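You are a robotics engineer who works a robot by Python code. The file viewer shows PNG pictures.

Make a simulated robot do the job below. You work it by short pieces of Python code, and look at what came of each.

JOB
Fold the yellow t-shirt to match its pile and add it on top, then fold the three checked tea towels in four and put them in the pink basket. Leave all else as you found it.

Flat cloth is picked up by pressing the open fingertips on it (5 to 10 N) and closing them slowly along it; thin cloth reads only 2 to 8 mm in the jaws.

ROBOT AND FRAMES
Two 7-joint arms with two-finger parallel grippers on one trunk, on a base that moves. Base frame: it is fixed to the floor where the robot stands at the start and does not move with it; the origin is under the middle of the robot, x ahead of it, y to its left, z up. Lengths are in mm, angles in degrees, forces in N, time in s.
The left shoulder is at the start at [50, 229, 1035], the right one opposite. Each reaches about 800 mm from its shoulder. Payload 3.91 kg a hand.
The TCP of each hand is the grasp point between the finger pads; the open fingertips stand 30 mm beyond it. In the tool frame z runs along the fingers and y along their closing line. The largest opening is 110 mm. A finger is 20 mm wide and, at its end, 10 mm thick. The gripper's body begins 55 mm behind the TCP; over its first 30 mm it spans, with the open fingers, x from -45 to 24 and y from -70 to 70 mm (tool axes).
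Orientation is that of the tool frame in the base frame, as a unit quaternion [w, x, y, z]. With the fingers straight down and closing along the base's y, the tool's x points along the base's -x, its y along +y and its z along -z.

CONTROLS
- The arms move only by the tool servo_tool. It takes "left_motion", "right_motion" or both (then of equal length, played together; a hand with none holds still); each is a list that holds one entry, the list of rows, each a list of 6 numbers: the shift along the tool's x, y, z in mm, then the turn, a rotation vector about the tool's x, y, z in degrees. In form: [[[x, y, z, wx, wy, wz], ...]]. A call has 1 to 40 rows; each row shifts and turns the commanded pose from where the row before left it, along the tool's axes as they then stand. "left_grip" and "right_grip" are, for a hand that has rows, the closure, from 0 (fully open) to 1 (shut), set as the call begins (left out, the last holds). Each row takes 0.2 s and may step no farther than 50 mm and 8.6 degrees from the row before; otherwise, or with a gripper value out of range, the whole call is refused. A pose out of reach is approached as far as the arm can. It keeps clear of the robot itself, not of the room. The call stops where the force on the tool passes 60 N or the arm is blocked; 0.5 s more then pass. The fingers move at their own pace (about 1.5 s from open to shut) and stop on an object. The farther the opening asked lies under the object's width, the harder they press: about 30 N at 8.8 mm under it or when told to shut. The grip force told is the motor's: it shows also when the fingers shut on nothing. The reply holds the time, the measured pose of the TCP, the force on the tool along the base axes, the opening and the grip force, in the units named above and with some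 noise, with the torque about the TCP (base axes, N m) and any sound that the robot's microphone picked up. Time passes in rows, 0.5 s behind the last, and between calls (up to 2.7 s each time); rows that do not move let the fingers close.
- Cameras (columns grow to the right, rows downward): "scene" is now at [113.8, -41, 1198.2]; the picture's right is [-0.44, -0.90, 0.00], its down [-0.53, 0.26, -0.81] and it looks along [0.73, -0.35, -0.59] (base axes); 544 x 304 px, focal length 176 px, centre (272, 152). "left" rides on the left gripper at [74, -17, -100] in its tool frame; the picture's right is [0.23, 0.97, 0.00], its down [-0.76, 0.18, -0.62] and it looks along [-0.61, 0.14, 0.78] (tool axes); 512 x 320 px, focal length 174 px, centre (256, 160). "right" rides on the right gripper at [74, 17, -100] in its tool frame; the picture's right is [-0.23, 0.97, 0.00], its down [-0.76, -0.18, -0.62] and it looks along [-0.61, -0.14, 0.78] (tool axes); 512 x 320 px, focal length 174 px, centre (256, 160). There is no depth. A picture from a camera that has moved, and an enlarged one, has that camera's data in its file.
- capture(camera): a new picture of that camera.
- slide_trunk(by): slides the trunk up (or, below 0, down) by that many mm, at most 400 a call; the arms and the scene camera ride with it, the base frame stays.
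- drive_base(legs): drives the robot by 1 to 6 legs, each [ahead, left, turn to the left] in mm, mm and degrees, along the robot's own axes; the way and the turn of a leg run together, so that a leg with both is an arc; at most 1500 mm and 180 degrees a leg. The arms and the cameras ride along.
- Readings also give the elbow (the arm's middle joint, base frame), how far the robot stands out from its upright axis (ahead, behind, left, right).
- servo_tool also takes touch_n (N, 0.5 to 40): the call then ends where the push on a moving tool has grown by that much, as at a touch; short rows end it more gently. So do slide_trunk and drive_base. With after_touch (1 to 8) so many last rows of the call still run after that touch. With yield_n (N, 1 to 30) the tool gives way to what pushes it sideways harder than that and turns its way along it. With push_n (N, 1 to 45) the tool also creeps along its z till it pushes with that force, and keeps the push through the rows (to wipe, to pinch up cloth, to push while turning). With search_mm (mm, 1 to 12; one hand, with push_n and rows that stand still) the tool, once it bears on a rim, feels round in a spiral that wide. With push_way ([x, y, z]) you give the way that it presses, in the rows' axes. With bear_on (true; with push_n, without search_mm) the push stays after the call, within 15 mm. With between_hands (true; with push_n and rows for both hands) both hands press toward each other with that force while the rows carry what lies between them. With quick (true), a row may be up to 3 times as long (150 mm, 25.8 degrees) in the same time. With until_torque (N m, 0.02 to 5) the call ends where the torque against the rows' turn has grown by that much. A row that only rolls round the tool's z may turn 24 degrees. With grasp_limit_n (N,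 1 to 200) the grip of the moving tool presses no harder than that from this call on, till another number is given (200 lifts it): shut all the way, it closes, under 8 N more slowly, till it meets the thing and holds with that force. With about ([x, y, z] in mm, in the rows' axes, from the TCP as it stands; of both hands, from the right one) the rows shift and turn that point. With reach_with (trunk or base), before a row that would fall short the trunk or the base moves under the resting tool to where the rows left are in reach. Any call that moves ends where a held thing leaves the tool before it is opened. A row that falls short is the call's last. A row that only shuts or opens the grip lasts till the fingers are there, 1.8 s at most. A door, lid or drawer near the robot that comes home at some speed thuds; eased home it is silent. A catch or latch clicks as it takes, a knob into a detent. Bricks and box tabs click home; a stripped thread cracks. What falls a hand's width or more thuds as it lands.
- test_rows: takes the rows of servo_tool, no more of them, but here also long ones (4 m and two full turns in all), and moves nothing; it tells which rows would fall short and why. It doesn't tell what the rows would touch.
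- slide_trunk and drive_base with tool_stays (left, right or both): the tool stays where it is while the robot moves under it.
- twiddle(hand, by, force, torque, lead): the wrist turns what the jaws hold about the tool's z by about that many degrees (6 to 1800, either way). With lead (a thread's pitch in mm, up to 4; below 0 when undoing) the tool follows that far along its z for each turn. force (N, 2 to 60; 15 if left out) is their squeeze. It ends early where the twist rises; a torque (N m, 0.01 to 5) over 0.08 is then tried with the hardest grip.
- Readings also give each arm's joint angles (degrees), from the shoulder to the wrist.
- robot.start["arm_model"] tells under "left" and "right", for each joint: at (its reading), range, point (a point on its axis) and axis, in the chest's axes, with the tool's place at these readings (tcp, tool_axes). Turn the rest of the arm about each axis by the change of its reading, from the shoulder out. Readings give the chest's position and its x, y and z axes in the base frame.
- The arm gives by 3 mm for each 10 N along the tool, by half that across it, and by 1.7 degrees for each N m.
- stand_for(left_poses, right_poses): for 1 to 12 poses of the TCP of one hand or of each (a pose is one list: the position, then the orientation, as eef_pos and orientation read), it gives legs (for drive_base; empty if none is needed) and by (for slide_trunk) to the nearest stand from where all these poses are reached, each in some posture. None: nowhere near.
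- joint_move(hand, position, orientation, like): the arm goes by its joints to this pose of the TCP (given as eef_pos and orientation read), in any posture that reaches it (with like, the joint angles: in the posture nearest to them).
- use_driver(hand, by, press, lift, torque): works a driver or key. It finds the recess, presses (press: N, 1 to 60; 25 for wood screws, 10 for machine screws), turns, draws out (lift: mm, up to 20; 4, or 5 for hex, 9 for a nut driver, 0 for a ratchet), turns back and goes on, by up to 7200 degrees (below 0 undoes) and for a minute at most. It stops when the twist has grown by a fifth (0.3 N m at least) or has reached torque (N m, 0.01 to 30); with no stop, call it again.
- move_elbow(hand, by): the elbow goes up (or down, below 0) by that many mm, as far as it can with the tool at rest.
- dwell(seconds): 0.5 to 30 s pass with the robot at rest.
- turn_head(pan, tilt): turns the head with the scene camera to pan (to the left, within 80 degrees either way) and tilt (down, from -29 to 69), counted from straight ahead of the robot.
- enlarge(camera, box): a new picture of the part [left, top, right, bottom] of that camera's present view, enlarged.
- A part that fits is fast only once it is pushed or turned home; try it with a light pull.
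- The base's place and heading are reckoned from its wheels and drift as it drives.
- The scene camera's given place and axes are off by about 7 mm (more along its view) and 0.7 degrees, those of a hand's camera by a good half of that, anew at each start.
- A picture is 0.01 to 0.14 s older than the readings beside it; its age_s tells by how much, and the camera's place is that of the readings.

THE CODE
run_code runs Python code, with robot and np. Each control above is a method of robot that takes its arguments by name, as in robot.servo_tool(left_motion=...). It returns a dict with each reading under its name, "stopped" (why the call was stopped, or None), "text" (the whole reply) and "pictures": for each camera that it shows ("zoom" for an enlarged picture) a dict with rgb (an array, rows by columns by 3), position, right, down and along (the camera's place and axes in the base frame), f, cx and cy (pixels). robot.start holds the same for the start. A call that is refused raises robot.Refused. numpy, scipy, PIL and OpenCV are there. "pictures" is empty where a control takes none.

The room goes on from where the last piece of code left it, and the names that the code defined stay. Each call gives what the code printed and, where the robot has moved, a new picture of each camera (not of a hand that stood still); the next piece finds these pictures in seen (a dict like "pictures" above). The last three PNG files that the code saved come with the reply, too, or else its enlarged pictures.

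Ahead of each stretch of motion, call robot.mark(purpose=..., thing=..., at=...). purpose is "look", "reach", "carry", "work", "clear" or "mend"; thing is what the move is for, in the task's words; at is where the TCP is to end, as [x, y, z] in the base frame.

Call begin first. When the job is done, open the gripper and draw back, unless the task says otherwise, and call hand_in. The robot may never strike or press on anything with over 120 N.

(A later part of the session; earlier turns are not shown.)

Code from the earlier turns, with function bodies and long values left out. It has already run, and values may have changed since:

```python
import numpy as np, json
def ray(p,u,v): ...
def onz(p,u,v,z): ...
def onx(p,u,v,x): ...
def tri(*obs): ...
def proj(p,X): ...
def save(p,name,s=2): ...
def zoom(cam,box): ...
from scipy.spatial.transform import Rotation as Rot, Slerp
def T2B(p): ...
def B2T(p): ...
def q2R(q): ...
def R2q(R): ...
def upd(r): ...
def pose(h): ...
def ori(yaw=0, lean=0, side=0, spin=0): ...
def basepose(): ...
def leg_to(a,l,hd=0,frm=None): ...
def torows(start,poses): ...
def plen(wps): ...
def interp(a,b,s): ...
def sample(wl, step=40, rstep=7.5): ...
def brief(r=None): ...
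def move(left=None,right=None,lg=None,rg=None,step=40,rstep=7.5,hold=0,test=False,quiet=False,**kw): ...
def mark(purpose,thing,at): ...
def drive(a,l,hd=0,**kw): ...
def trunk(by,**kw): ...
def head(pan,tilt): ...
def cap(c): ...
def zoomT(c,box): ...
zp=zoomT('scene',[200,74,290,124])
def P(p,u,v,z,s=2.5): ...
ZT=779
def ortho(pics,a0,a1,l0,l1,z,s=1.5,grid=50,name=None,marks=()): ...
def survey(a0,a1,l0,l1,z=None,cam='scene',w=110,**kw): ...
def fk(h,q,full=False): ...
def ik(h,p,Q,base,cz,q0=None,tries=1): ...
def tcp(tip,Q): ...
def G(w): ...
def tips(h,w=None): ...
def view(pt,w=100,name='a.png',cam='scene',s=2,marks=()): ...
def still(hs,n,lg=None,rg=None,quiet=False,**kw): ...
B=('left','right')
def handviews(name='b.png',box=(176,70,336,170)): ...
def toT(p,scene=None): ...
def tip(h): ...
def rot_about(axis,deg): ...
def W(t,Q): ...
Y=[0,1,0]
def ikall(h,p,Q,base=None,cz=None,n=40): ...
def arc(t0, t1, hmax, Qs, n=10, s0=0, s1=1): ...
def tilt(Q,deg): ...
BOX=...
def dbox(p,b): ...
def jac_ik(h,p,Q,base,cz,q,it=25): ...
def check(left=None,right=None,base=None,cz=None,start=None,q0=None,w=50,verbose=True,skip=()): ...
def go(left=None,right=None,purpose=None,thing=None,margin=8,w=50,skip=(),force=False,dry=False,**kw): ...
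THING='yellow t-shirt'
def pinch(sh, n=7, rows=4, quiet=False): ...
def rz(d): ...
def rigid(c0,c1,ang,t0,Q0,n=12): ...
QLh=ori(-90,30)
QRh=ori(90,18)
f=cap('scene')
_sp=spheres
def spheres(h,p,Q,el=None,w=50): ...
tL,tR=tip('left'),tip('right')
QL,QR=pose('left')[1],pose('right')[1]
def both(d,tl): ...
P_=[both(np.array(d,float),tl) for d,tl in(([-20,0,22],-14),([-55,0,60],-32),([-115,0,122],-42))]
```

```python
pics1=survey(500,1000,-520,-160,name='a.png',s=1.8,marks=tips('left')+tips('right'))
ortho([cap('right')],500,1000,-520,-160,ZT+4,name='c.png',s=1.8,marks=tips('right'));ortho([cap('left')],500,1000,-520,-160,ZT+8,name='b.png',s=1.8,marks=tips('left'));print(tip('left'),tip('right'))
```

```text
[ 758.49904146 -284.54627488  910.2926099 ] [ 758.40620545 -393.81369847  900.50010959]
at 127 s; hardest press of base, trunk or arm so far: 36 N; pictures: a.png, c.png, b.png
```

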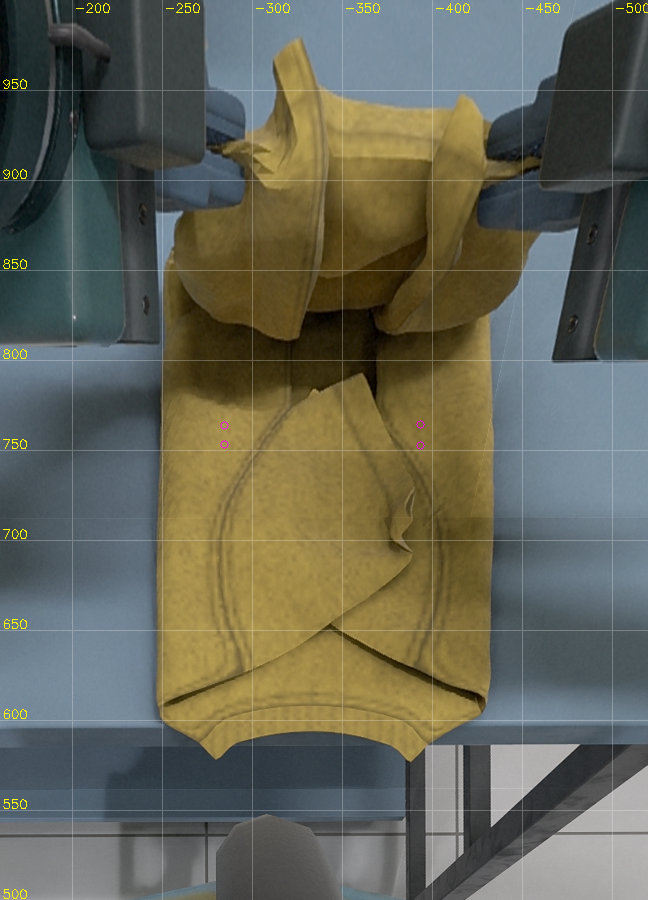

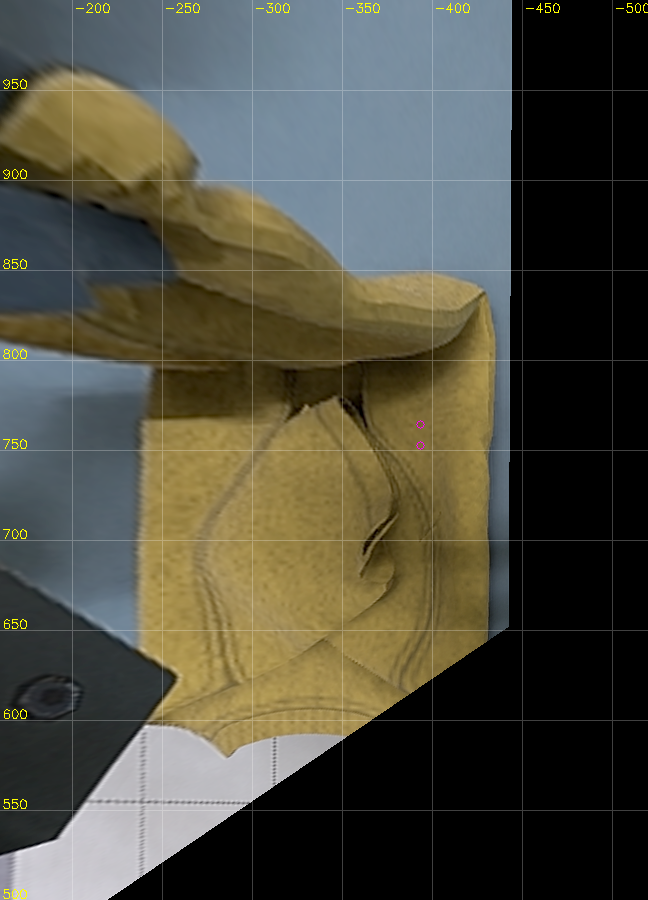

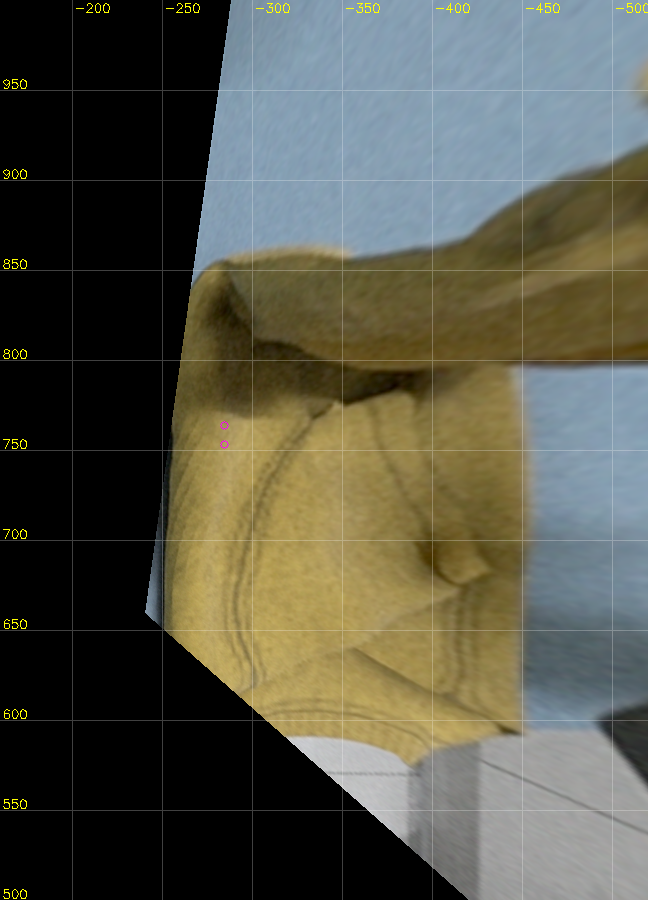

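```python
P_=[both(np.array(d,float),tl) for d,tl in(([-275,1.5,122],-42),([-312,1.5,75],-40),([-336,1.5,28],-36))]
go([p[0] for p in P_],[p[1] for p in P_],'work',step=22,w=8,hold=1)
pics1=survey(500,1000,-520,-160,name='a.png',s=1.8,marks=tips('left')+tips('right'));handviews(box=(100,10,420,210))
```

```text
check n=7 [] ik {'l': (0, [69, 39, -91, 139, 29, -68, 6]), 'r': (12, [91, 54, -112, 144, 34, -63, 10])}
  right hand would fall short: row 5, 6, 8 (row 5: joint 4 at its end (1 is at the shoulder); short by 22.0 mm and 1.0 degrees; the last pose is in reach with the trunk moved by 50.0 mm; with reach_with the robot looks for a place from which the rows are in reach)
Traceback (most recent call last):
  File "code49", line 3, in <module>
    go([p[0] for p in P_],[p[1] for p in P_],'work',step=22,w=8,hold=1)
    ~~^^^^^^^^^^^^^^^^^^^^^^^^^^^^^^^^^^^^^^^^^^^^^^^^^^^^^^^^^^^^^^^^^
  File "code31", line 65, in go
    if not(ok or force): raise RuntimeError('not moved: clearance %.0f'%m)
                         ^^^^^^^^^^^^^^^^^^^^^^^^^^^^^^^^^^^^^^^^^^^^^^^^^
RuntimeError: not moved: clearance 60
at 127 s; hardest press of base, trunk or arm so far: 36 N; pictures: scene
```

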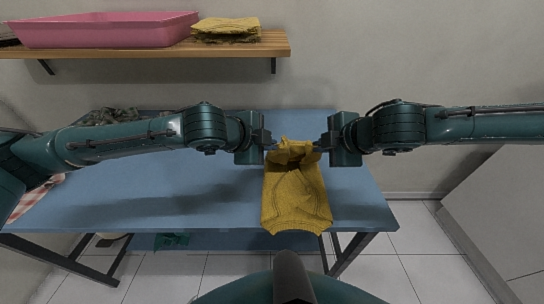

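```python
mark('work',THING,[645,-340,835])
drive(224,-284,0)
P_=[both(np.array(d,float),tl) for d,tl in(([-308,1.5,80],-40),([-336,1.5,28],-36))]
go([p[0] for p in P_],[p[1] for p in P_],'work',step=22,w=8,hold=1)
pics1=survey(500,1000,-520,-160,name='a.png',s=1.8,marks=tips('left')+tips('right'));handviews(box=(100,10,420,210))
```

```text
t 128.3
 l [ 688.1 -269.2  929.9] z->[ 0.58 -0.5  -0.64] F[ 1.3 -0.   1.2] w4.3 g30 j[ 82  39 -82 124  49 -61 -10]
 r [ 685.9 -403.1  922. ] z->[ 0.64  0.31 -0.71] F[-0.1  0.1  0.2] w6.1 g6 j[ 107   52 -109  130   53  -55   -3]
 base [ 226.3 -284.3   -0.1] chest z 1056
 hardest press of base, trunk or arm so far: 36 N | stops so far: 1
 check n=5 [] ik {'l': (0, [70, 40, -88, 130, 36, -61, -1]), 'r': (0, [95, 52, -115, 137, 37, -57, 7])}
t 130.0
 l [ 629.4 -269.7  840.5] z->[ 0.51 -0.5  -0.69] F[ 1.4 -0.4  1.1] w4.3 g30 j[ 70  40 -88 130  35 -62  -1]
 r [ 627.7 -403.3  833.3] z->[ 0.56  0.31 -0.77] F[ 0.4 -0.2  0.6] w6.1 g7 j[  95   52 -115  137   37  -57    7]
 base [ 226.  -284.3   -0.1] chest z 1056
 left joints allow a turn about the tool's z of: [240.0, -230.0] | right joints allow a turn about the tool's z of: [250.0, -210.0] | hardest press of base, trunk or arm so far: 36 N | stops so far: 1
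at 130 s; hardest press of base, trunk or arm so far: 36 N; pictures: scene, right, left, a.png, b.png
```

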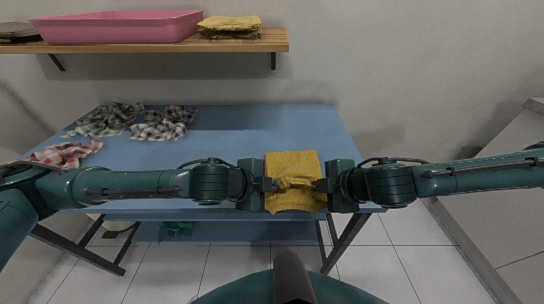

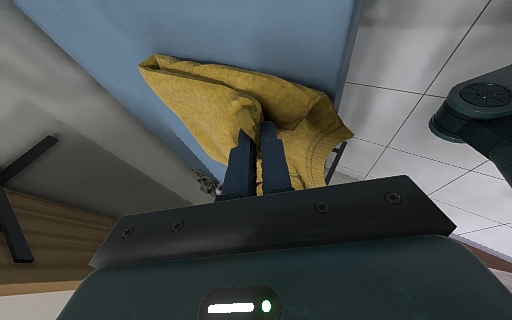

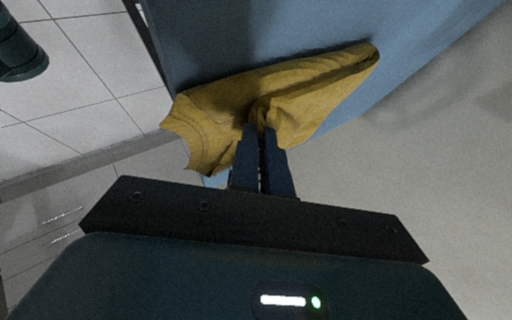

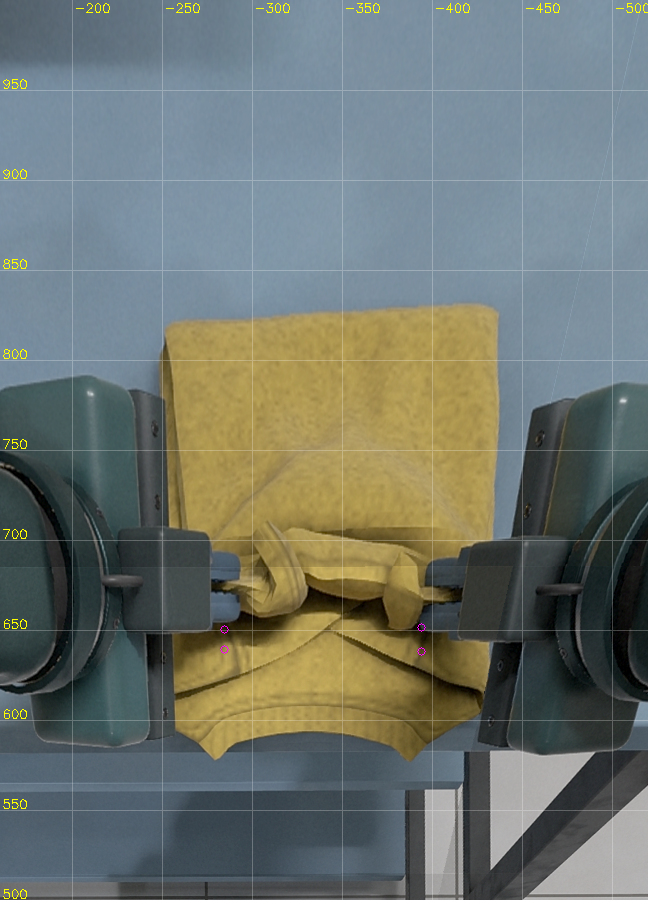

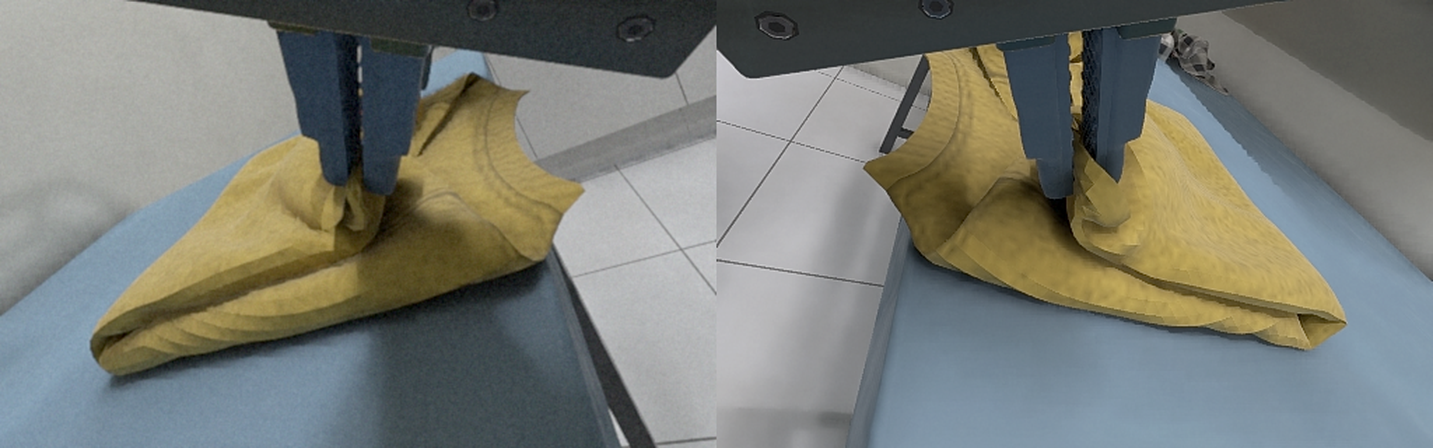

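```python
tL,tR=tip('left'),tip('right');QL,QR=pose('left')[1],pose('right')[1]
go([W(tL+[-10,0,-2],QL)],[W(tR+[-18,0,-2],QR)],'work',step=9,w=8,quiet=True)
tL,tR=tip('left'),tip('right')
mark('clear',THING,tcp(tL+[-60,0,20],QL))
move([W(tL+[-4,0,1],QL),W(tL+[-12,0,2],QL),W(tL+[-45,0,2],tilt(QL,10))],[W(tR+[-4,0,1],QR),W(tR+[-12,0,2],QR),W(tR+[-45,0,2],tilt(QR,10))],lg=G(30),rg=G(30),step=8)
pics1=survey(500,900,-520,-160,name='a.png',s=2,marks=tips('left')+tips('right'));handviews(box=(100,10,420,210))
```

```text
check n=1 [] ik {'l': (0, [69, 40, -88, 132, 34, -62, 0]), 'r': (0, [94, 53, -115, 140, 34, -59, 9])}
t 132.9
 l [ 578.4 -269.4  843.4] z->[ 0.38 -0.5  -0.78] F[ 1.6 -0.3  1. ] w30.3 g0 j[ 71  40 -87 136  45 -66   3]
 r [ 571.3 -402.7  835.1] z->[ 0.42  0.31 -0.85] F[ 0.1 -0.1  0.1] w30.2 g0 j[  97   54 -113  144   49  -60    8]
 base [ 226.  -284.3   -0.1] chest z 1056
 left joints allow a turn about the tool's z of: [250.0, -220.0] | right joints allow a turn about the tool's z of: [0.0, 0.0] | hardest press of base, trunk or arm so far: 36 N | stops so far: 1
at 133 s; hardest press of base, trunk or arm so far: 36 N; pictures: scene, right, left, a.png, b.png
```

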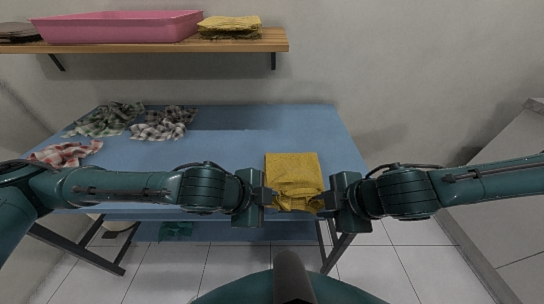

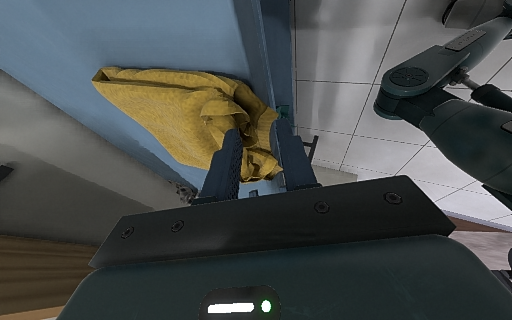

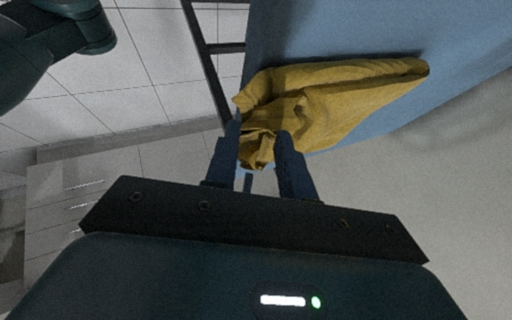

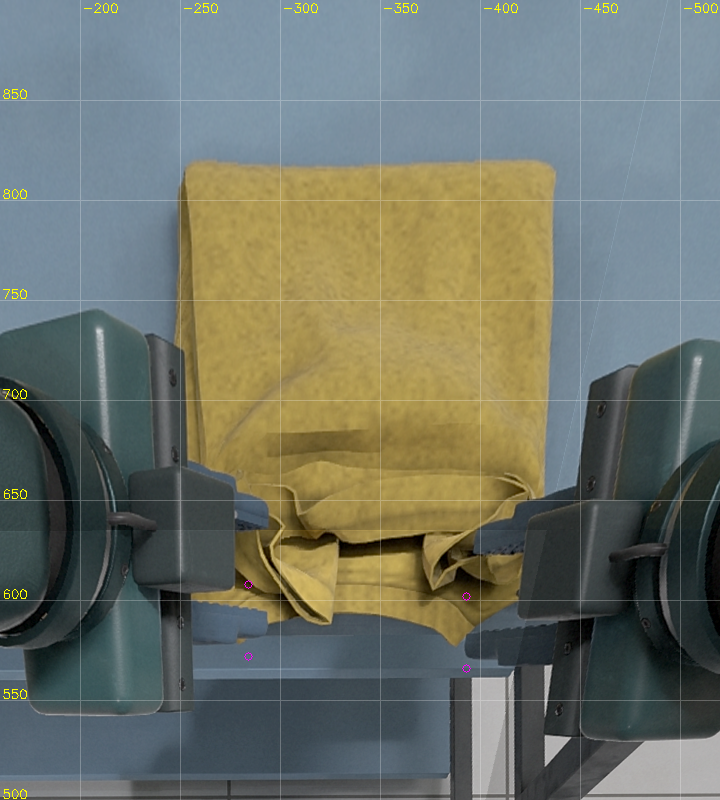

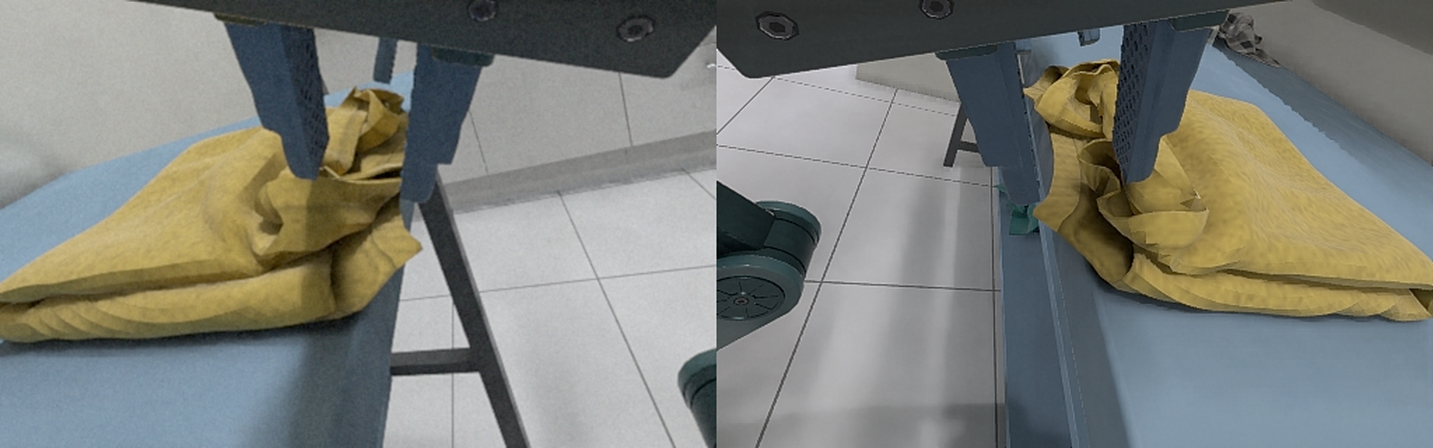

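```python
QL1,QR1=ori(-90,20),ori(90,14)
tL,tR=tip('left'),tip('right')
go([W(tL+[5,0,22],tilt(QL1,-15)),W([668,-284,838],QL1)],[W(tR+[5,0,26],tilt(QR1,-15)),W([668,-398,834],QR1)],'reach',step=30,w=30,lg=G(3),rg=G(3),quiet=True)
go([W([668,-287,800],QL1)],[W([668,-396,795],QR1)],step=20,w=4,quiet=True)
still(B,7,push_n=3)
mark('work',THING,tcp([630,-287,790],QL1))
def rowsT(h,d,n,extra=0):
    v=pose(h)[1].T@np.array(d,float)/n;return [[float(x) for x in v]+[0,0,0]]*n+[[0]*6]*extra
r=upd(robot.servo_tool(left_motion=[rowsT('left',[-36,0,0],5,1)],right_motion=[rowsT('right',[-36,0,0],5,1)],left_grip=G(76),right_grip=G(76),push_n=3));brief(r)
pics1=survey(500,900,-520,-160,name='a.png',s=2,marks=tips('left')+tips('right'));handviews(box=(100,10,420,210))
```

```text
check n=6 [] ik {'l': (0, [80, 27, -80, 101, 88, -78, -18]), 'r': (0, [102, 41, -107, 106, 103, -67, -29])}
 check n=2 [] ik {'l': (0, [76, 27, -81, 100, 84, -75, -19]), 'r': (0, [98, 41, -108, 106, 99, -63, -29])}
t 137.3
 l [ 668.7 -277.4  825. ] z->[ 0.   -0.34 -0.94] F[1.  0.1 1.7] w2.6 g0 j[ 75  27 -81 100  83 -75 -19]
 r [ 668.7 -403.7  820.2] z->[ 0.01  0.24 -0.97] F[-0.1 -0.3  1.5] w2.2 g0 j[  98   41 -109  106   98  -62  -28]
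 base [ 226.  -284.3   -0.1] chest z 1057
 left joints allow a turn about the tool's z of: [150.0, -190.0] | right joints allow a turn about the tool's z of: [210.0, -140.0] | hardest press of base, trunk or arm so far: 36 N | stops so far: 1
t 138.9
 l [ 633.3 -278.2  823.2] z->[ 0.01 -0.34 -0.94] F[ 1.5 -0.5  2.4] w75.7 g0 j[ 74  29 -82 108  80 -75 -12]
 r [ 632.3 -403.6  817.8] z->[ 0.01  0.24 -0.97] F[ 0.5 -0.   1.4] w76.0 g0 j[  98   44 -110  115   94  -61  -22]
 base [ 226.1 -284.3   -0.1] chest z 1057
 left joints allow a turn about the tool's z of: [160.0, -200.0] | right joints allow a turn about the tool's z of: [190.0, -150.0] | hardest press of base, trunk or arm so far: 36 N | stops so far: 1
at 140 s; hardest press of base, trunk or arm so far: 36 N; pictures: scene, right, left, a.png, b.png
```

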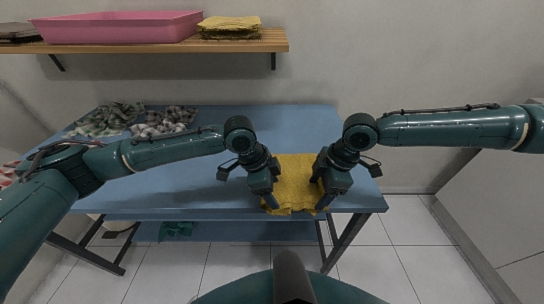

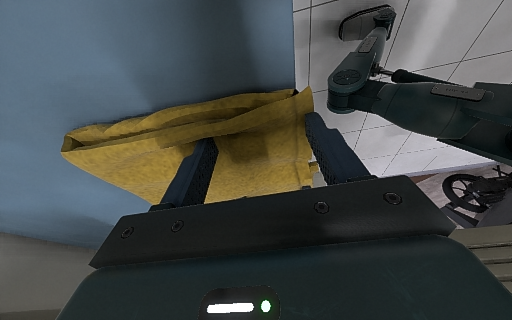

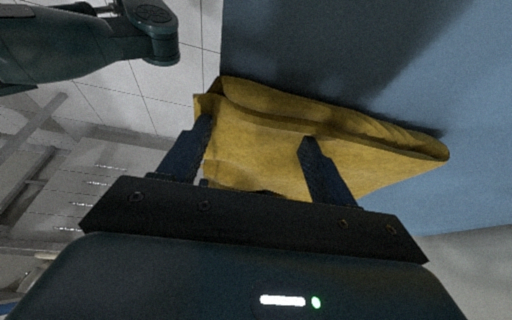

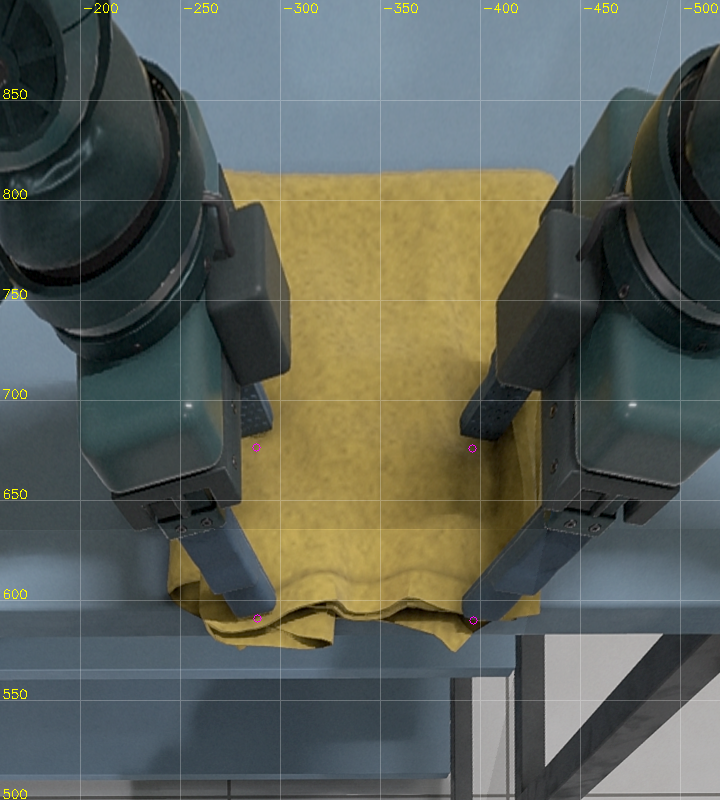

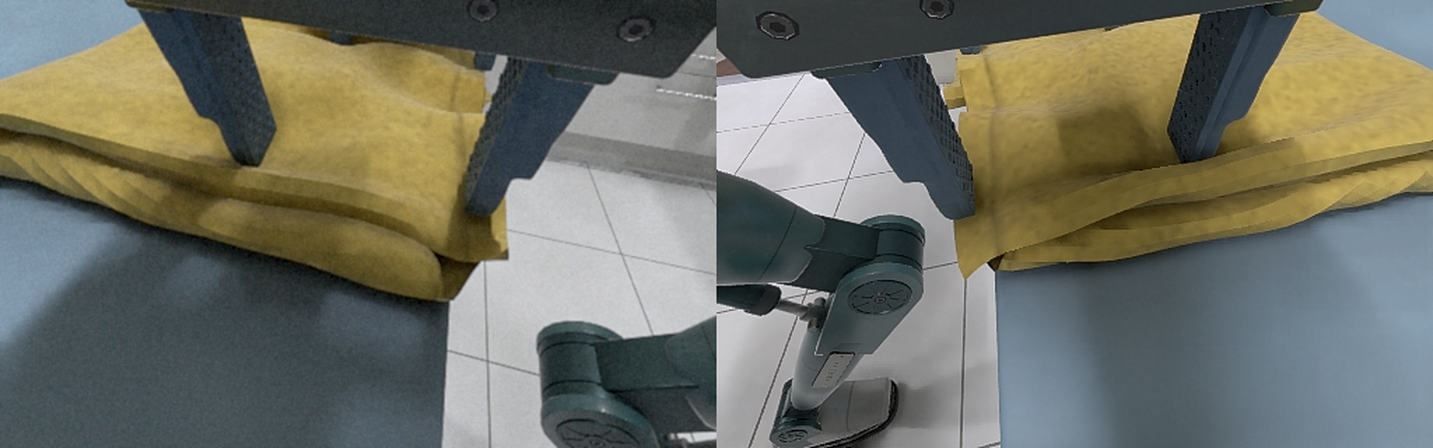

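```python
print(P(zp,640,422,1146),P(zp,402,537,1146),P(zp,815,526,1146),P(zp,650,183,1146))
mark('work',THING,tcp([578,-287,790],QL1))
r=upd(robot.servo_tool(left_motion=[rowsT('left',[-55,0,0],6,1)],right_motion=[rowsT('right',[-55,0,0],6,1)],push_n=3));brief(r)
tL,tR=tip('left'),tip('right')
go([W(tL+[0,0,35],QL1),W([600,-80,900],ori(-45,10))],[W(tR+[0,0,35],QR1),W([560,-560,880],ori(45,10))],'clear',w=76,rg=0.0)
pics1=survey(480,860,-520,-160,name='a.png',s=2,z=ZT+10)
```

```text
[ 979.77531143 -170.27288583 1146.        ] [ 916.17444025 -122.35834364 1146.        ] [ 921.53696898 -218.97023308 1146.        ] [1150.41278617 -151.87885055 1146.        ]
t 141.9
 l [ 577.5 -278.3  822. ] z->[ 0.01 -0.34 -0.94] F[ 1.8 -0.5  2.6] w75.8 g0 j[ 72  30 -83 120  76 -76  -2]
 r [ 577.2 -402.1  816.4] z->[ 0.01  0.23 -0.97] F[ 1.1 -0.2  2.5] w76.2 g0 j[  98   47 -111  126   88  -61  -12]
 base [ 226.  -284.3   -0.1] chest z 1057
 left joints allow a turn about the tool's z of: [170.0, -190.0] | right joints allow a turn about the tool's z of: [180.0, -160.0] | hardest press of base, trunk or arm so far: 36 N | stops so far: 1
 check n=11 [] ik {'l': (0, [85, 62, -71, 128, 93, -93, 21]), 'r': (0, [116, 81, -108, 135, 97, -83, 9])}
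t 144.3
 l [597.8 -76.6 928.6] z->[ 0.11 -0.13 -0.99] F[-0.  -0.3 -0.1] w75.7 g0 j[ 84  62 -71 128  93 -94  21]
 r [ 556.2 -563.8  908.4] z->[ 0.12  0.13 -0.98] F[-0.3  0.   0.1] w110.0 g0 j[ 114   81 -107  135   96  -82    8]
 base [ 226.1 -284.3   -0.1] chest z 1057
 left joints allow a turn about the tool's z of: [190.0, -150.0] | right joints allow a turn about the tool's z of: [160.0, -180.0] | hardest press of base, trunk or arm so far: 36 N | stops so far: 1
at 144 s; hardest press of base, trunk or arm so far: 36 N; pictures: scene, right, left, a.png
```

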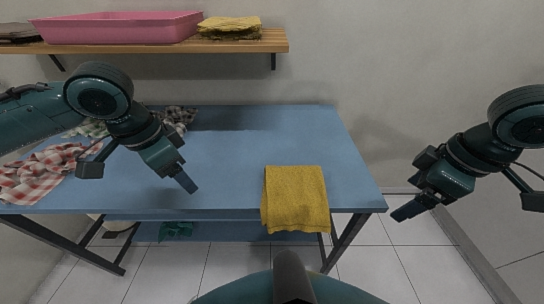

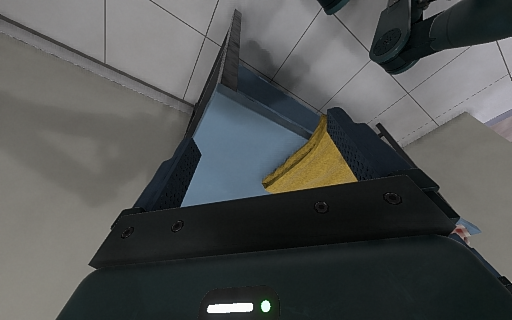

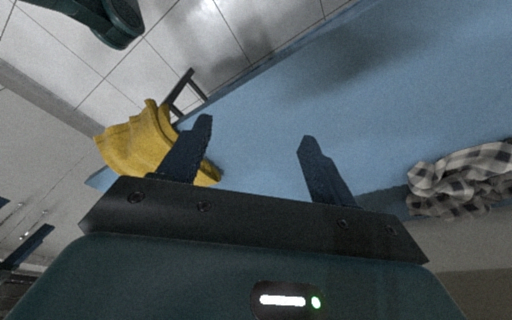

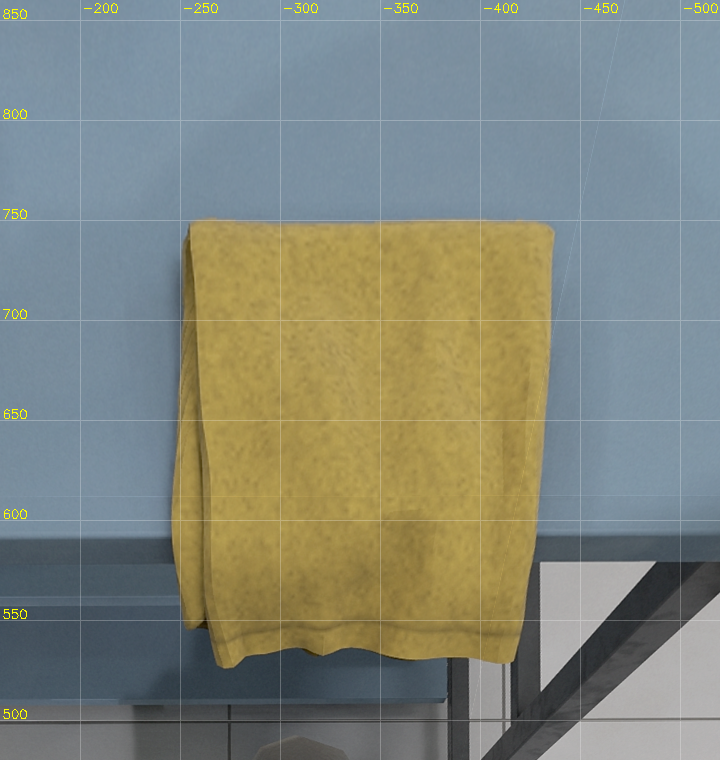

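```python
zl=zoomT('left',[80,85,200,160]);save((255*(np.asarray(zl['rgb'])/255.)**0.7),'b.png',2)
zs2=view([560,-340,780],w=92,name='a.png');zp2=view([1040,-160,1140],w=92,name='c.png')
```

```text
at 144 s; hardest press of base, trunk or arm so far: 36 N; pictures: b.png, a.png, c.png
```

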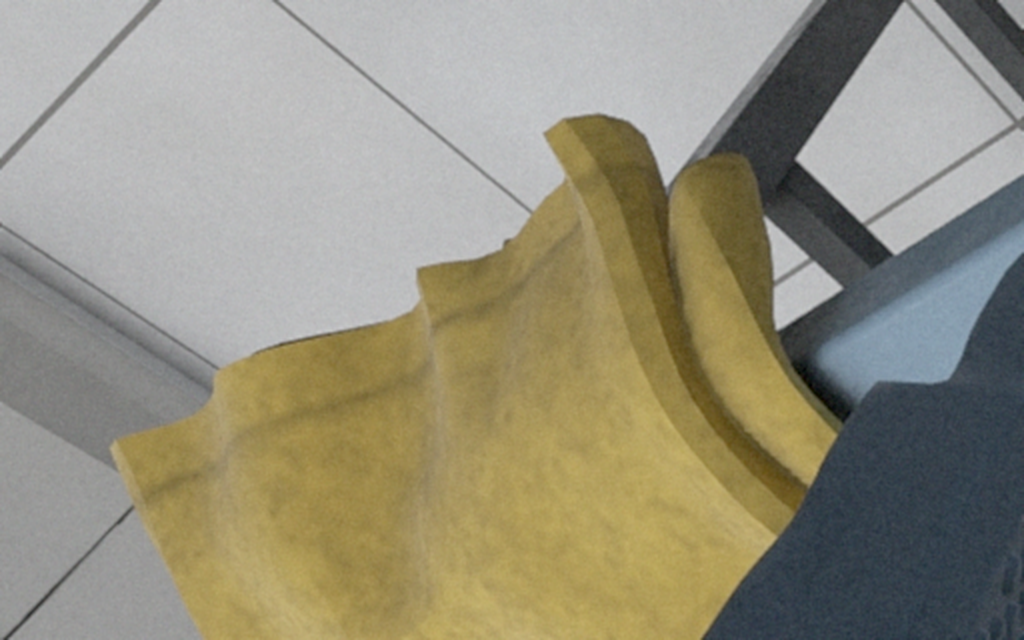

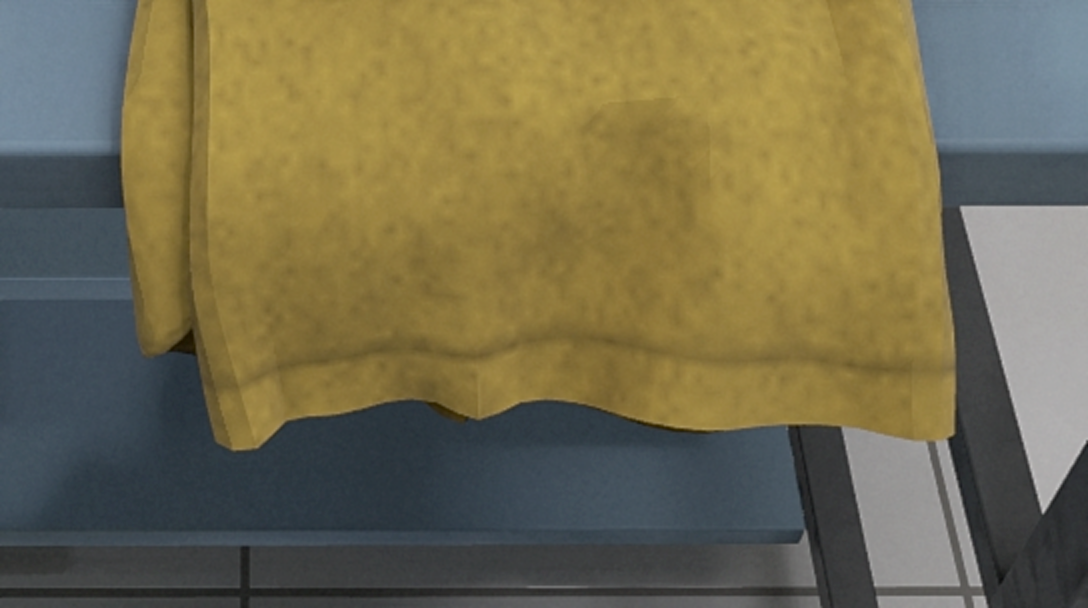

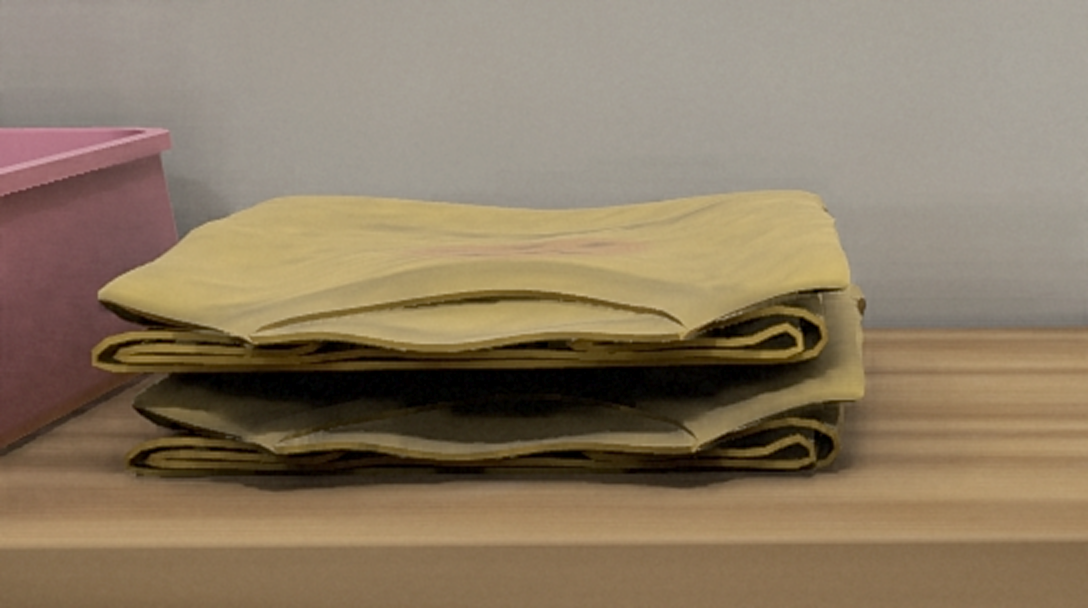

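```python
for n,o in dict(hemL=((zl,545/2,133/2),(zs2,262/2,448/2)),hemR=((zl,112/2,445/2),(zs2,953/2,437/2)),shL=((zl,745/2,157/2),(zs2,145/2,352/2))).items():
    X,res=tri(*o);print(n,X.round(),np.round(res))
zpc=dict(zp);Rc=Rot.from_rotvec(-zp['down']*np.radians(0.35)).as_matrix()
for k in('right','down','along'):zpc[k]=Rc@zp[k]
zpc['position']=zp['position']-4.5*zpc['right']+np.array([-1.5,0,0])
for n,(a,b) in dict(tipL=((402,537),(250,343)),tipR=((815,526),(686,337)),shL=((246,465),(99,296)),shR=((970,452),(849,283)),bR=((930,180),(812,192)),bL=((372,190),(275,198)),neck=((640,422),(500,290)),hemL=((240,523),(92,355)),shelfBR=((1232,243),None)).items():
    if b:
        X,res=tri((zpc,a[0]/2.5,a[1]/2.5),(zp2,b[0]/2,b[1]/2));print(n,X.round(),np.round(res))
def flat(pitch=0,cam='left',yaw=0):
    # fingers ahead, pitched down by pitch, closing up and down; camera on the given side
    z=np.array([1.,0,0]);x=np.array([0,1.,0])*(1 if cam=='left' else -1);M=np.array([x,np.cross(z,x),z]).T
    return rz(yaw)@rot_about(Y,pitch)@M
for bs in((130,-130,0),(100,-150,0),(90,-200,0)):
    for cm in('left','right'):
        sol=[x for x in ikall('right',*W([520,-340,770],flat(0,cm)),base=bs,cz=1056,n=25) if x[1][1]<90]
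        print(bs,cm);[print('  ',round(x[0]),x[1],x[2]) for x in sol[:4]]
```

```text
hemL [ 543. -278.  752.] [1. 1.]
hemR [ 537. -422.  771.] [0. 0.]
shL [ 568. -251.  747.] [2. 2.]
tipL [ 925. -110. 1141.] [1. 1.]
tipR [ 931. -209. 1141.] [1. 1.]
shL [ 952.  -67. 1147.] [1. 1.]
shR [ 955. -246. 1148.] [0. 0.]
bR [1134. -227. 1152.] [2. 2.]
bL [1129.  -64. 1152.] [1. 1.]
neck [ 981. -159. 1145.] [2. 2.]
hemL [ 942.  -66. 1137.] [1. 1.]
(130, -130, 0) left
   18 [-38.   8.  -9. 126.  81.  12.  10.] [   7. -401.  801.]
   18 [ 18.  58. -85. 126. 110.  80.  19.] [ 239. -611.  884.]
   18 [ 25.  58. -92. 126. 112.  83.  20.] [ 255. -611.  891.]
   18 [-39.  -4.  -2. 126. -25.   3. 111.] [   1. -337.  803.]
(130, -130, 0) right
   18 [-39.  -3.  -2. 126. -10.   2. -84.] [   1. -340.  803.]
   18 [  43.   56. -113.  126.  -63.  -93.   25.] [ 304. -605.  912.]
   18 [  45.   55. -116.  126.  -63.  -94.   25.] [ 310. -603.  915.]
   18 [ 27.  58. -94. 126. -68. -84.  21.] [ 260. -611.  893.]
(100, -150, 0) left
   21 [-19.  34. -33. 123. 103.  43.   3.] [  79. -542.  801.]
   21 [  2.  49. -60. 123. 110.  65.  11.] [ 167. -601.  839.]
   21 [ 17.  53. -78. 123. 114.  75.  15.] [ 214. -613.  862.]
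   21 [ 26.  53. -88. 123. 116.  80.  17.] [ 240. -615.  875.]
(100, -150, 0) right
   21 [  41.   52. -105.  123.  -60.  -88.   22.] [ 280. -612.  897.]
   21 [  41.   52. -105.  123.  -60.  -88.   22.] [ 280. -612.  897.]
   21 [ 31.  53. -94. 123. -63. -83.  19.] [ 253. -615.  882.]
   21 [ 30.  53. -92. 123. -63. -82.  18.] [ 249. -615.  880.]
(90, -200, 0) left
   24 [-25.   9. -24. 120.  96.  26.  -9.] [  28. -469.  769.]
   24 [-22.  15. -29. 120.  98.  32.  -8.] [  45. -499.  769.]
   24 [-19.  19. -32. 120. 100.  37.  -6.] [  58. -518.  770.]
   24 [-22.  15. -29. 120.  98.  32.  -8.] [  45. -499.  769.]
(90, -200, 0) right
   24 [ 20.  43. -79. 120. -65. -77.   8.] [ 225. -625.  830.]
   24 [  8.  40. -66. 120. -69. -69.   5.] [ 184. -614.  811.]
   24 [  8.  40. -66. 120. -69. -68.   4.] [ 183. -614.  810.]
   24 [-13.  26. -40. 120. -77. -46.  -3.] [  90. -555.  777.]
at 144 s; hardest press of base, trunk or arm so far: 36 N; pictures: none, as the robot has not moved
```

```python
BOX['pile']=([922,-248,1108],[1150,-60,1153])
mark('reach',THING,[470,-340,765])
drive(100,-160,0)
Qf=flat(-10,'left')
ap=[W([480,-400,830],interp(pose('right'),W([0,0,0],Qf),0.6)[1]),W([495,-340,756],Qf)]
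go(right=ap,dry=True,w=100)
go(right=ap+[W([600,-340,762],Qf),W([579,-340,781],Qf),W([600,-340,880],flat(40,'left'))],dry=True,w=100);
```

```text
t 146.2
 l [471.9  45.  928.2] z->[ 0.11 -0.13 -0.99] F[-0.3 -0.1  0.1] w75.7 g0 j[ 84  62 -71 128  93 -94  21]
 r [ 430.1 -441.8  908.5] z->[ 0.12  0.13 -0.98] F[-0.1 -0.1  0.1] w110.0 g0 j[ 114   81 -107  135   96  -82    8]
 base [ 103.8 -161.7    0. ] chest z 1058
 hardest press of base, trunk or arm so far: 36 N | stops so far: 1
 check n=21 [] ik {'r': (40, [-36, -23, 6, 114, -47, 29, 121])}
  right hand would fall short: row 17, 20 (row 17: the arm would meet the robot's body; short by 6.0 mm and 3.0 degrees; another posture of the arm reaches the last pose; with reach_with the robot looks for a place from which the rows are in reach)
 check n=34 [] ik {'r': (38, [22, 13, -18, 132, 3, -102, 113])}
  right hand would fall short: row 17, 20, 28, 29, 30 (row 17: the arm would meet the robot's body; short by 6.0 mm and 3.0 degrees; another posture of the arm reaches the last pose; with reach_with the robot looks for a place from which the rows are in reach)
at 146 s; hardest press of base, trunk or arm so far: 36 N; pictures: scene, right, left
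```

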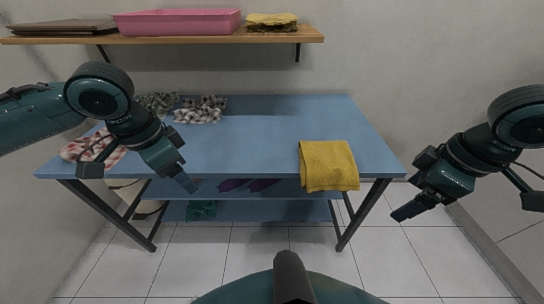

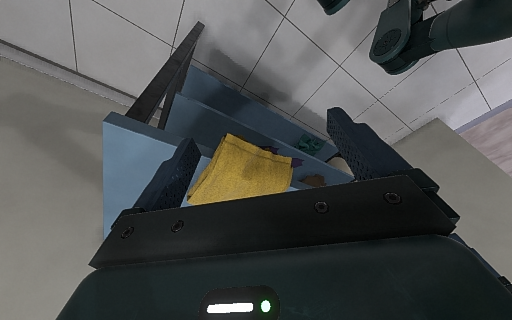

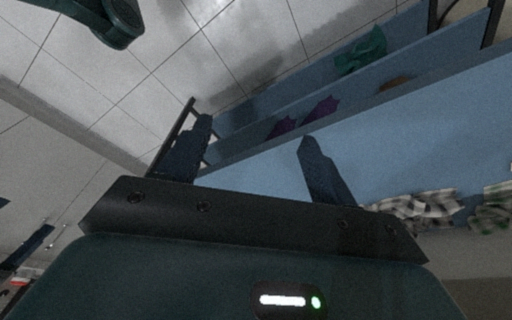

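```python
Qf=flat(-10,'right')
ap=[W([490,-400,830],flat(35,'right')),W([500,-340,756],Qf)]
go(right=ap,dry=True,w=100)
def spin(Q,d): return Q@rz(d)
for sg in(1,-1):
    Qd=flat(80,'right')
    pth=ap+[W([600,-340,762],Qf),W([579,-340,781],Qf),W([610,-340,860],flat(30,'right')),W([650,-340,985],Qd)]+[W([650,-340,985],spin(Qd,sg*k)) for k in(60,120,180)]
    go(right=pth,dry=True,w=10,step=50,rstep=8.5)
```

```text
check n=17 [] ik {'r': (43, [42, 44, -116, 114, -70, -101, 28])}
  right hand would fall short: row 4, 5, 6, 7, 8, 9, 10, 11, 12, 13, 14, 15, 16 (row 4: joint 4 at its end (1 is at the shoulder); short by 8.0 mm and 7.0 degrees; another posture of the arm reaches the last pose; with reach_with the robot looks for a place from which the rows are in reach)
 check n=60 [] ik {'r': (43, [102, 34, -81, 83, 90, -100, 139])}
  right hand would fall short: row 2, 3, 4, 5, 6, 7, 8, 9, 10, 11 (row 2: joint 4 at its end (1 is at the shoulder); short by 10.0 mm and 9.0 degrees; another posture of the arm reaches the last pose; with reach_with the robot looks for a place from which the rows are in reach)
 check n=60 [] ik {'r': (171, [155, 32, -147, 110, 90, -49, -172])}
  right hand would fall short: row 2, 3, 4, 5, 6, 7, 8, 9, 10, 11, 24, 25, 26, 27 (row 2: joint 4 at its end (1 is at the shoulder); short by 10.0 mm and 9.0 degrees; another posture of the arm reaches the last pose; with reach_with the robot looks for a place from which the rows are in reach)
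at 146 s; hardest press of base, trunk or arm so far: 36 N; pictures: scene
```

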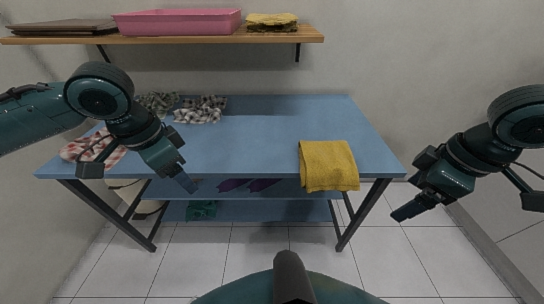

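```python
for mid in([W([480,-440,750],ori(70,10)),W([505,-380,720],flat(35,'right'))],[W([500,-450,770],flat(60,'right',25)),W([505,-390,730],flat(20,'right',15))]):
    ap=mid+[W([500,-340,756],Qf)]
    print(go(right=ap,dry=True,w=100))
    pth=ap+[W([600,-340,762],Qf),W([579,-340,781],Qf),W([620,-340,850],flat(20,'right')),W([670,-340,985],Qd)]+[W([670,-340,985],spin(Qd,k)) for k in(60,120,180)]
    print(go(right=pth,dry=True,w=10,step=50,rstep=8.5))
```

```text
check n=21 [] ik {'r': (0, [53, 39, -130, 114, -63, -110, 32])}
True
 check n=64 [] ik {'r': (0, [117, 31, -107, 77, 106, -86, 134])}
True
 check n=22 [] ik {'r': (0, [44, 44, -118, 114, -69, -102, 28])}
True
 check n=65 [] ik {'r': (0, [103, 32, -84, 77, 91, -98, 135])}
True
at 146 s; hardest press of base, trunk or arm so far: 36 N; pictures: scene
```

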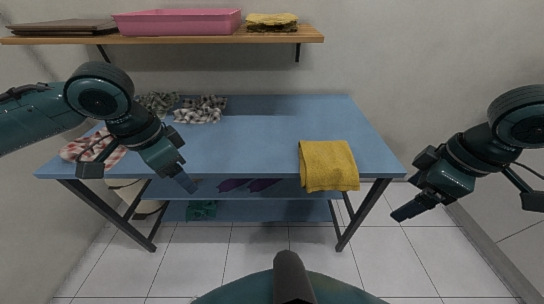

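```python
go(right=ap,purpose='reach',w=100,rg=G(100),rstep=8.4,hold=1)
zr=zoomT('right',[100,10,420,210]);save((255*(np.asarray(zr['rgb'])/255.)**0.6),'b.png',2)
zs2=view([560,-340,780],w=92,name='a.png',marks=tips('right'))
```

```text
check n=22 [] ik {'r': (0, [44, 44, -118, 114, -69, -102, 28])}
t 150.7
 l [471.7  45.3 928.2] z->[ 0.11 -0.13 -0.99] F[-0.2 -0.2  0.2] w75.7 g0 j[ 84  62 -71 128  93 -94  21]
 r [ 469.7 -339.4  750.4] z->[0.98 0.   0.18] F[ 0.  -0.4 -0.2] w100.0 g0 j[  39   45 -112  114  -72  -98   27]
 base [ 103.5 -161.3    0. ] chest z 1058
 right joints allow a turn about the tool's z of: [140.0, -200.0] | hardest press of base, trunk or arm so far: 36 N | stops so far: 1
at 151 s; hardest press of base, trunk or arm so far: 36 N; pictures: scene, right, b.png, a.png
```

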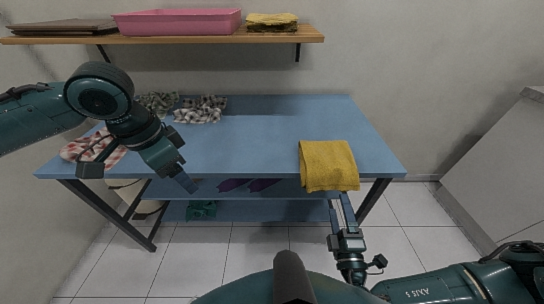

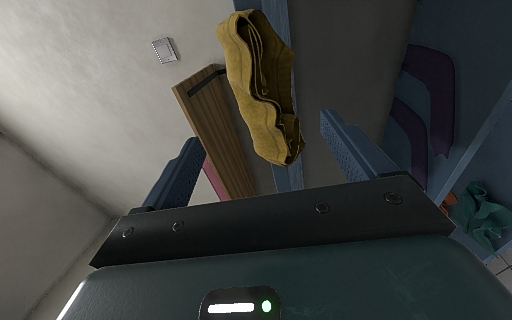

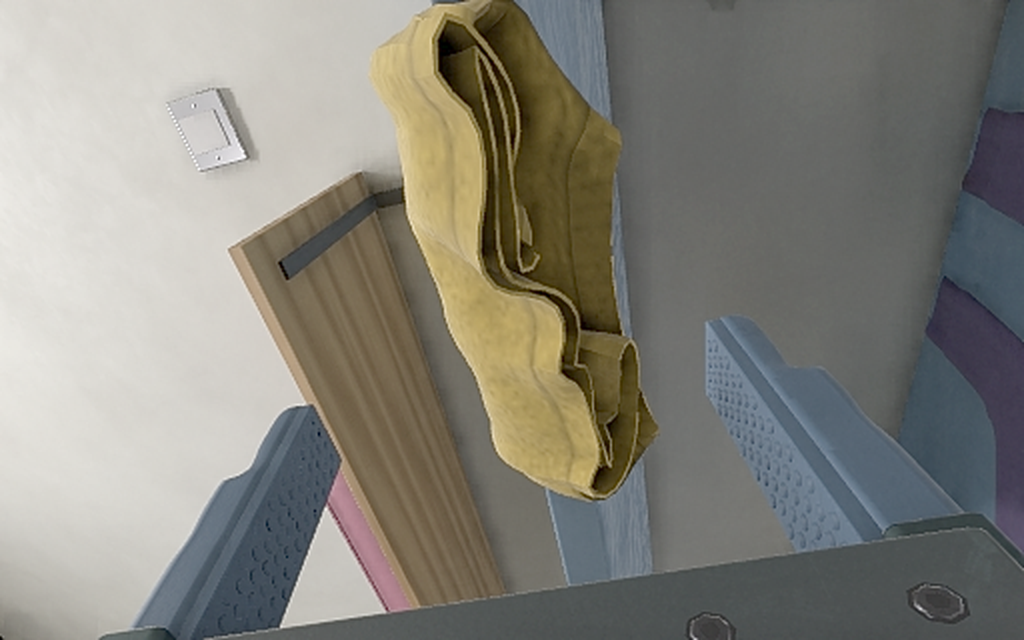

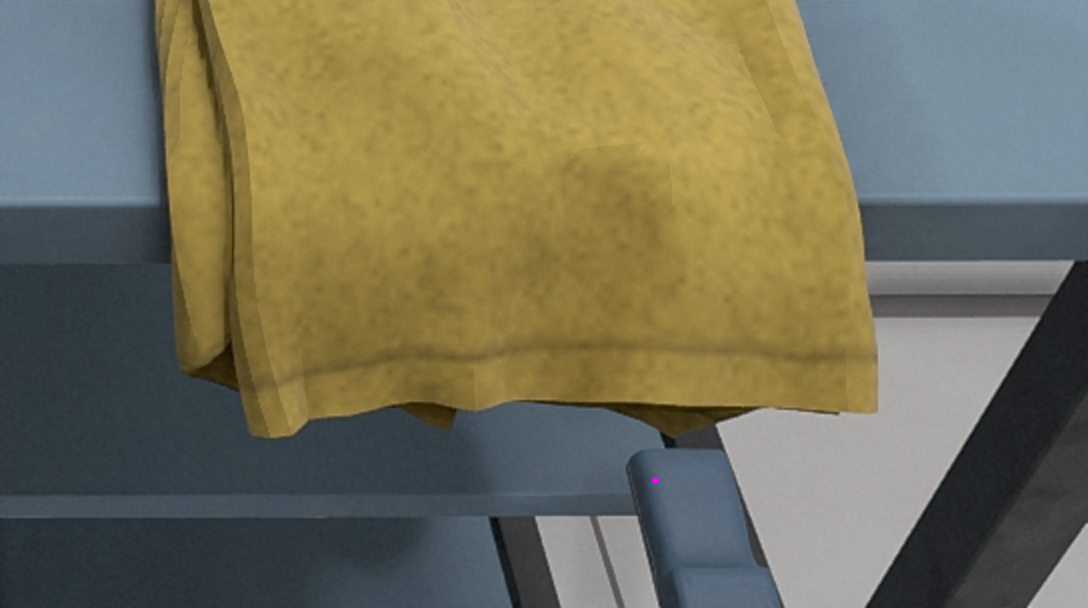

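```python
for n,o in dict(tipR=((zr,620/2,135/2),(zs2,672/2,437/2)),tipL=((zr,657/2,435/2),(zs2,450/2,428/2)),hemR=((zr,445/2,10/2),(zs2,876/2,411/2)),hemL=((zr,597/2,497/2),(zs2,275/2,437/2))).items():
    X,res=tri(*o);print(n,X.round(),np.round(res))
for u,v in((515,3),(568,583),(562,3),(608,570)):print(onx(zr,u/2,v/2,594).round())
print(onx(zr,613/2,230/2,565).round(), onz(zs2,50,103,779),onz(zs2,500,101,779))
zf=zoomT('scene',[285,130,377,200]);ortho([cap('scene'),zf],480,860,-520,-160,ZT+10,name='a.png',s=2,marks=[tip('right')]);
```

```text
tipR [ 562. -386.  722.] [2. 2.]
tipL [ 545. -308.  728.] [19. 19.]
hemR [ 544. -423.  760.] [2. 2.]
hemL [ 543. -268.  744.] [5. 5.]
[ 594. -420.  750.]
[ 594. -148.  775.]
[ 594. -417.  736.]
[ 594. -160.  750.]
[ 565. -358.  726.] [ 597.78060977 -226.70135839  779.        ] [ 599.53803763 -472.91431709  779.        ]
at 151 s; hardest press of base, trunk or arm so far: 36 N; pictures: a.png
```

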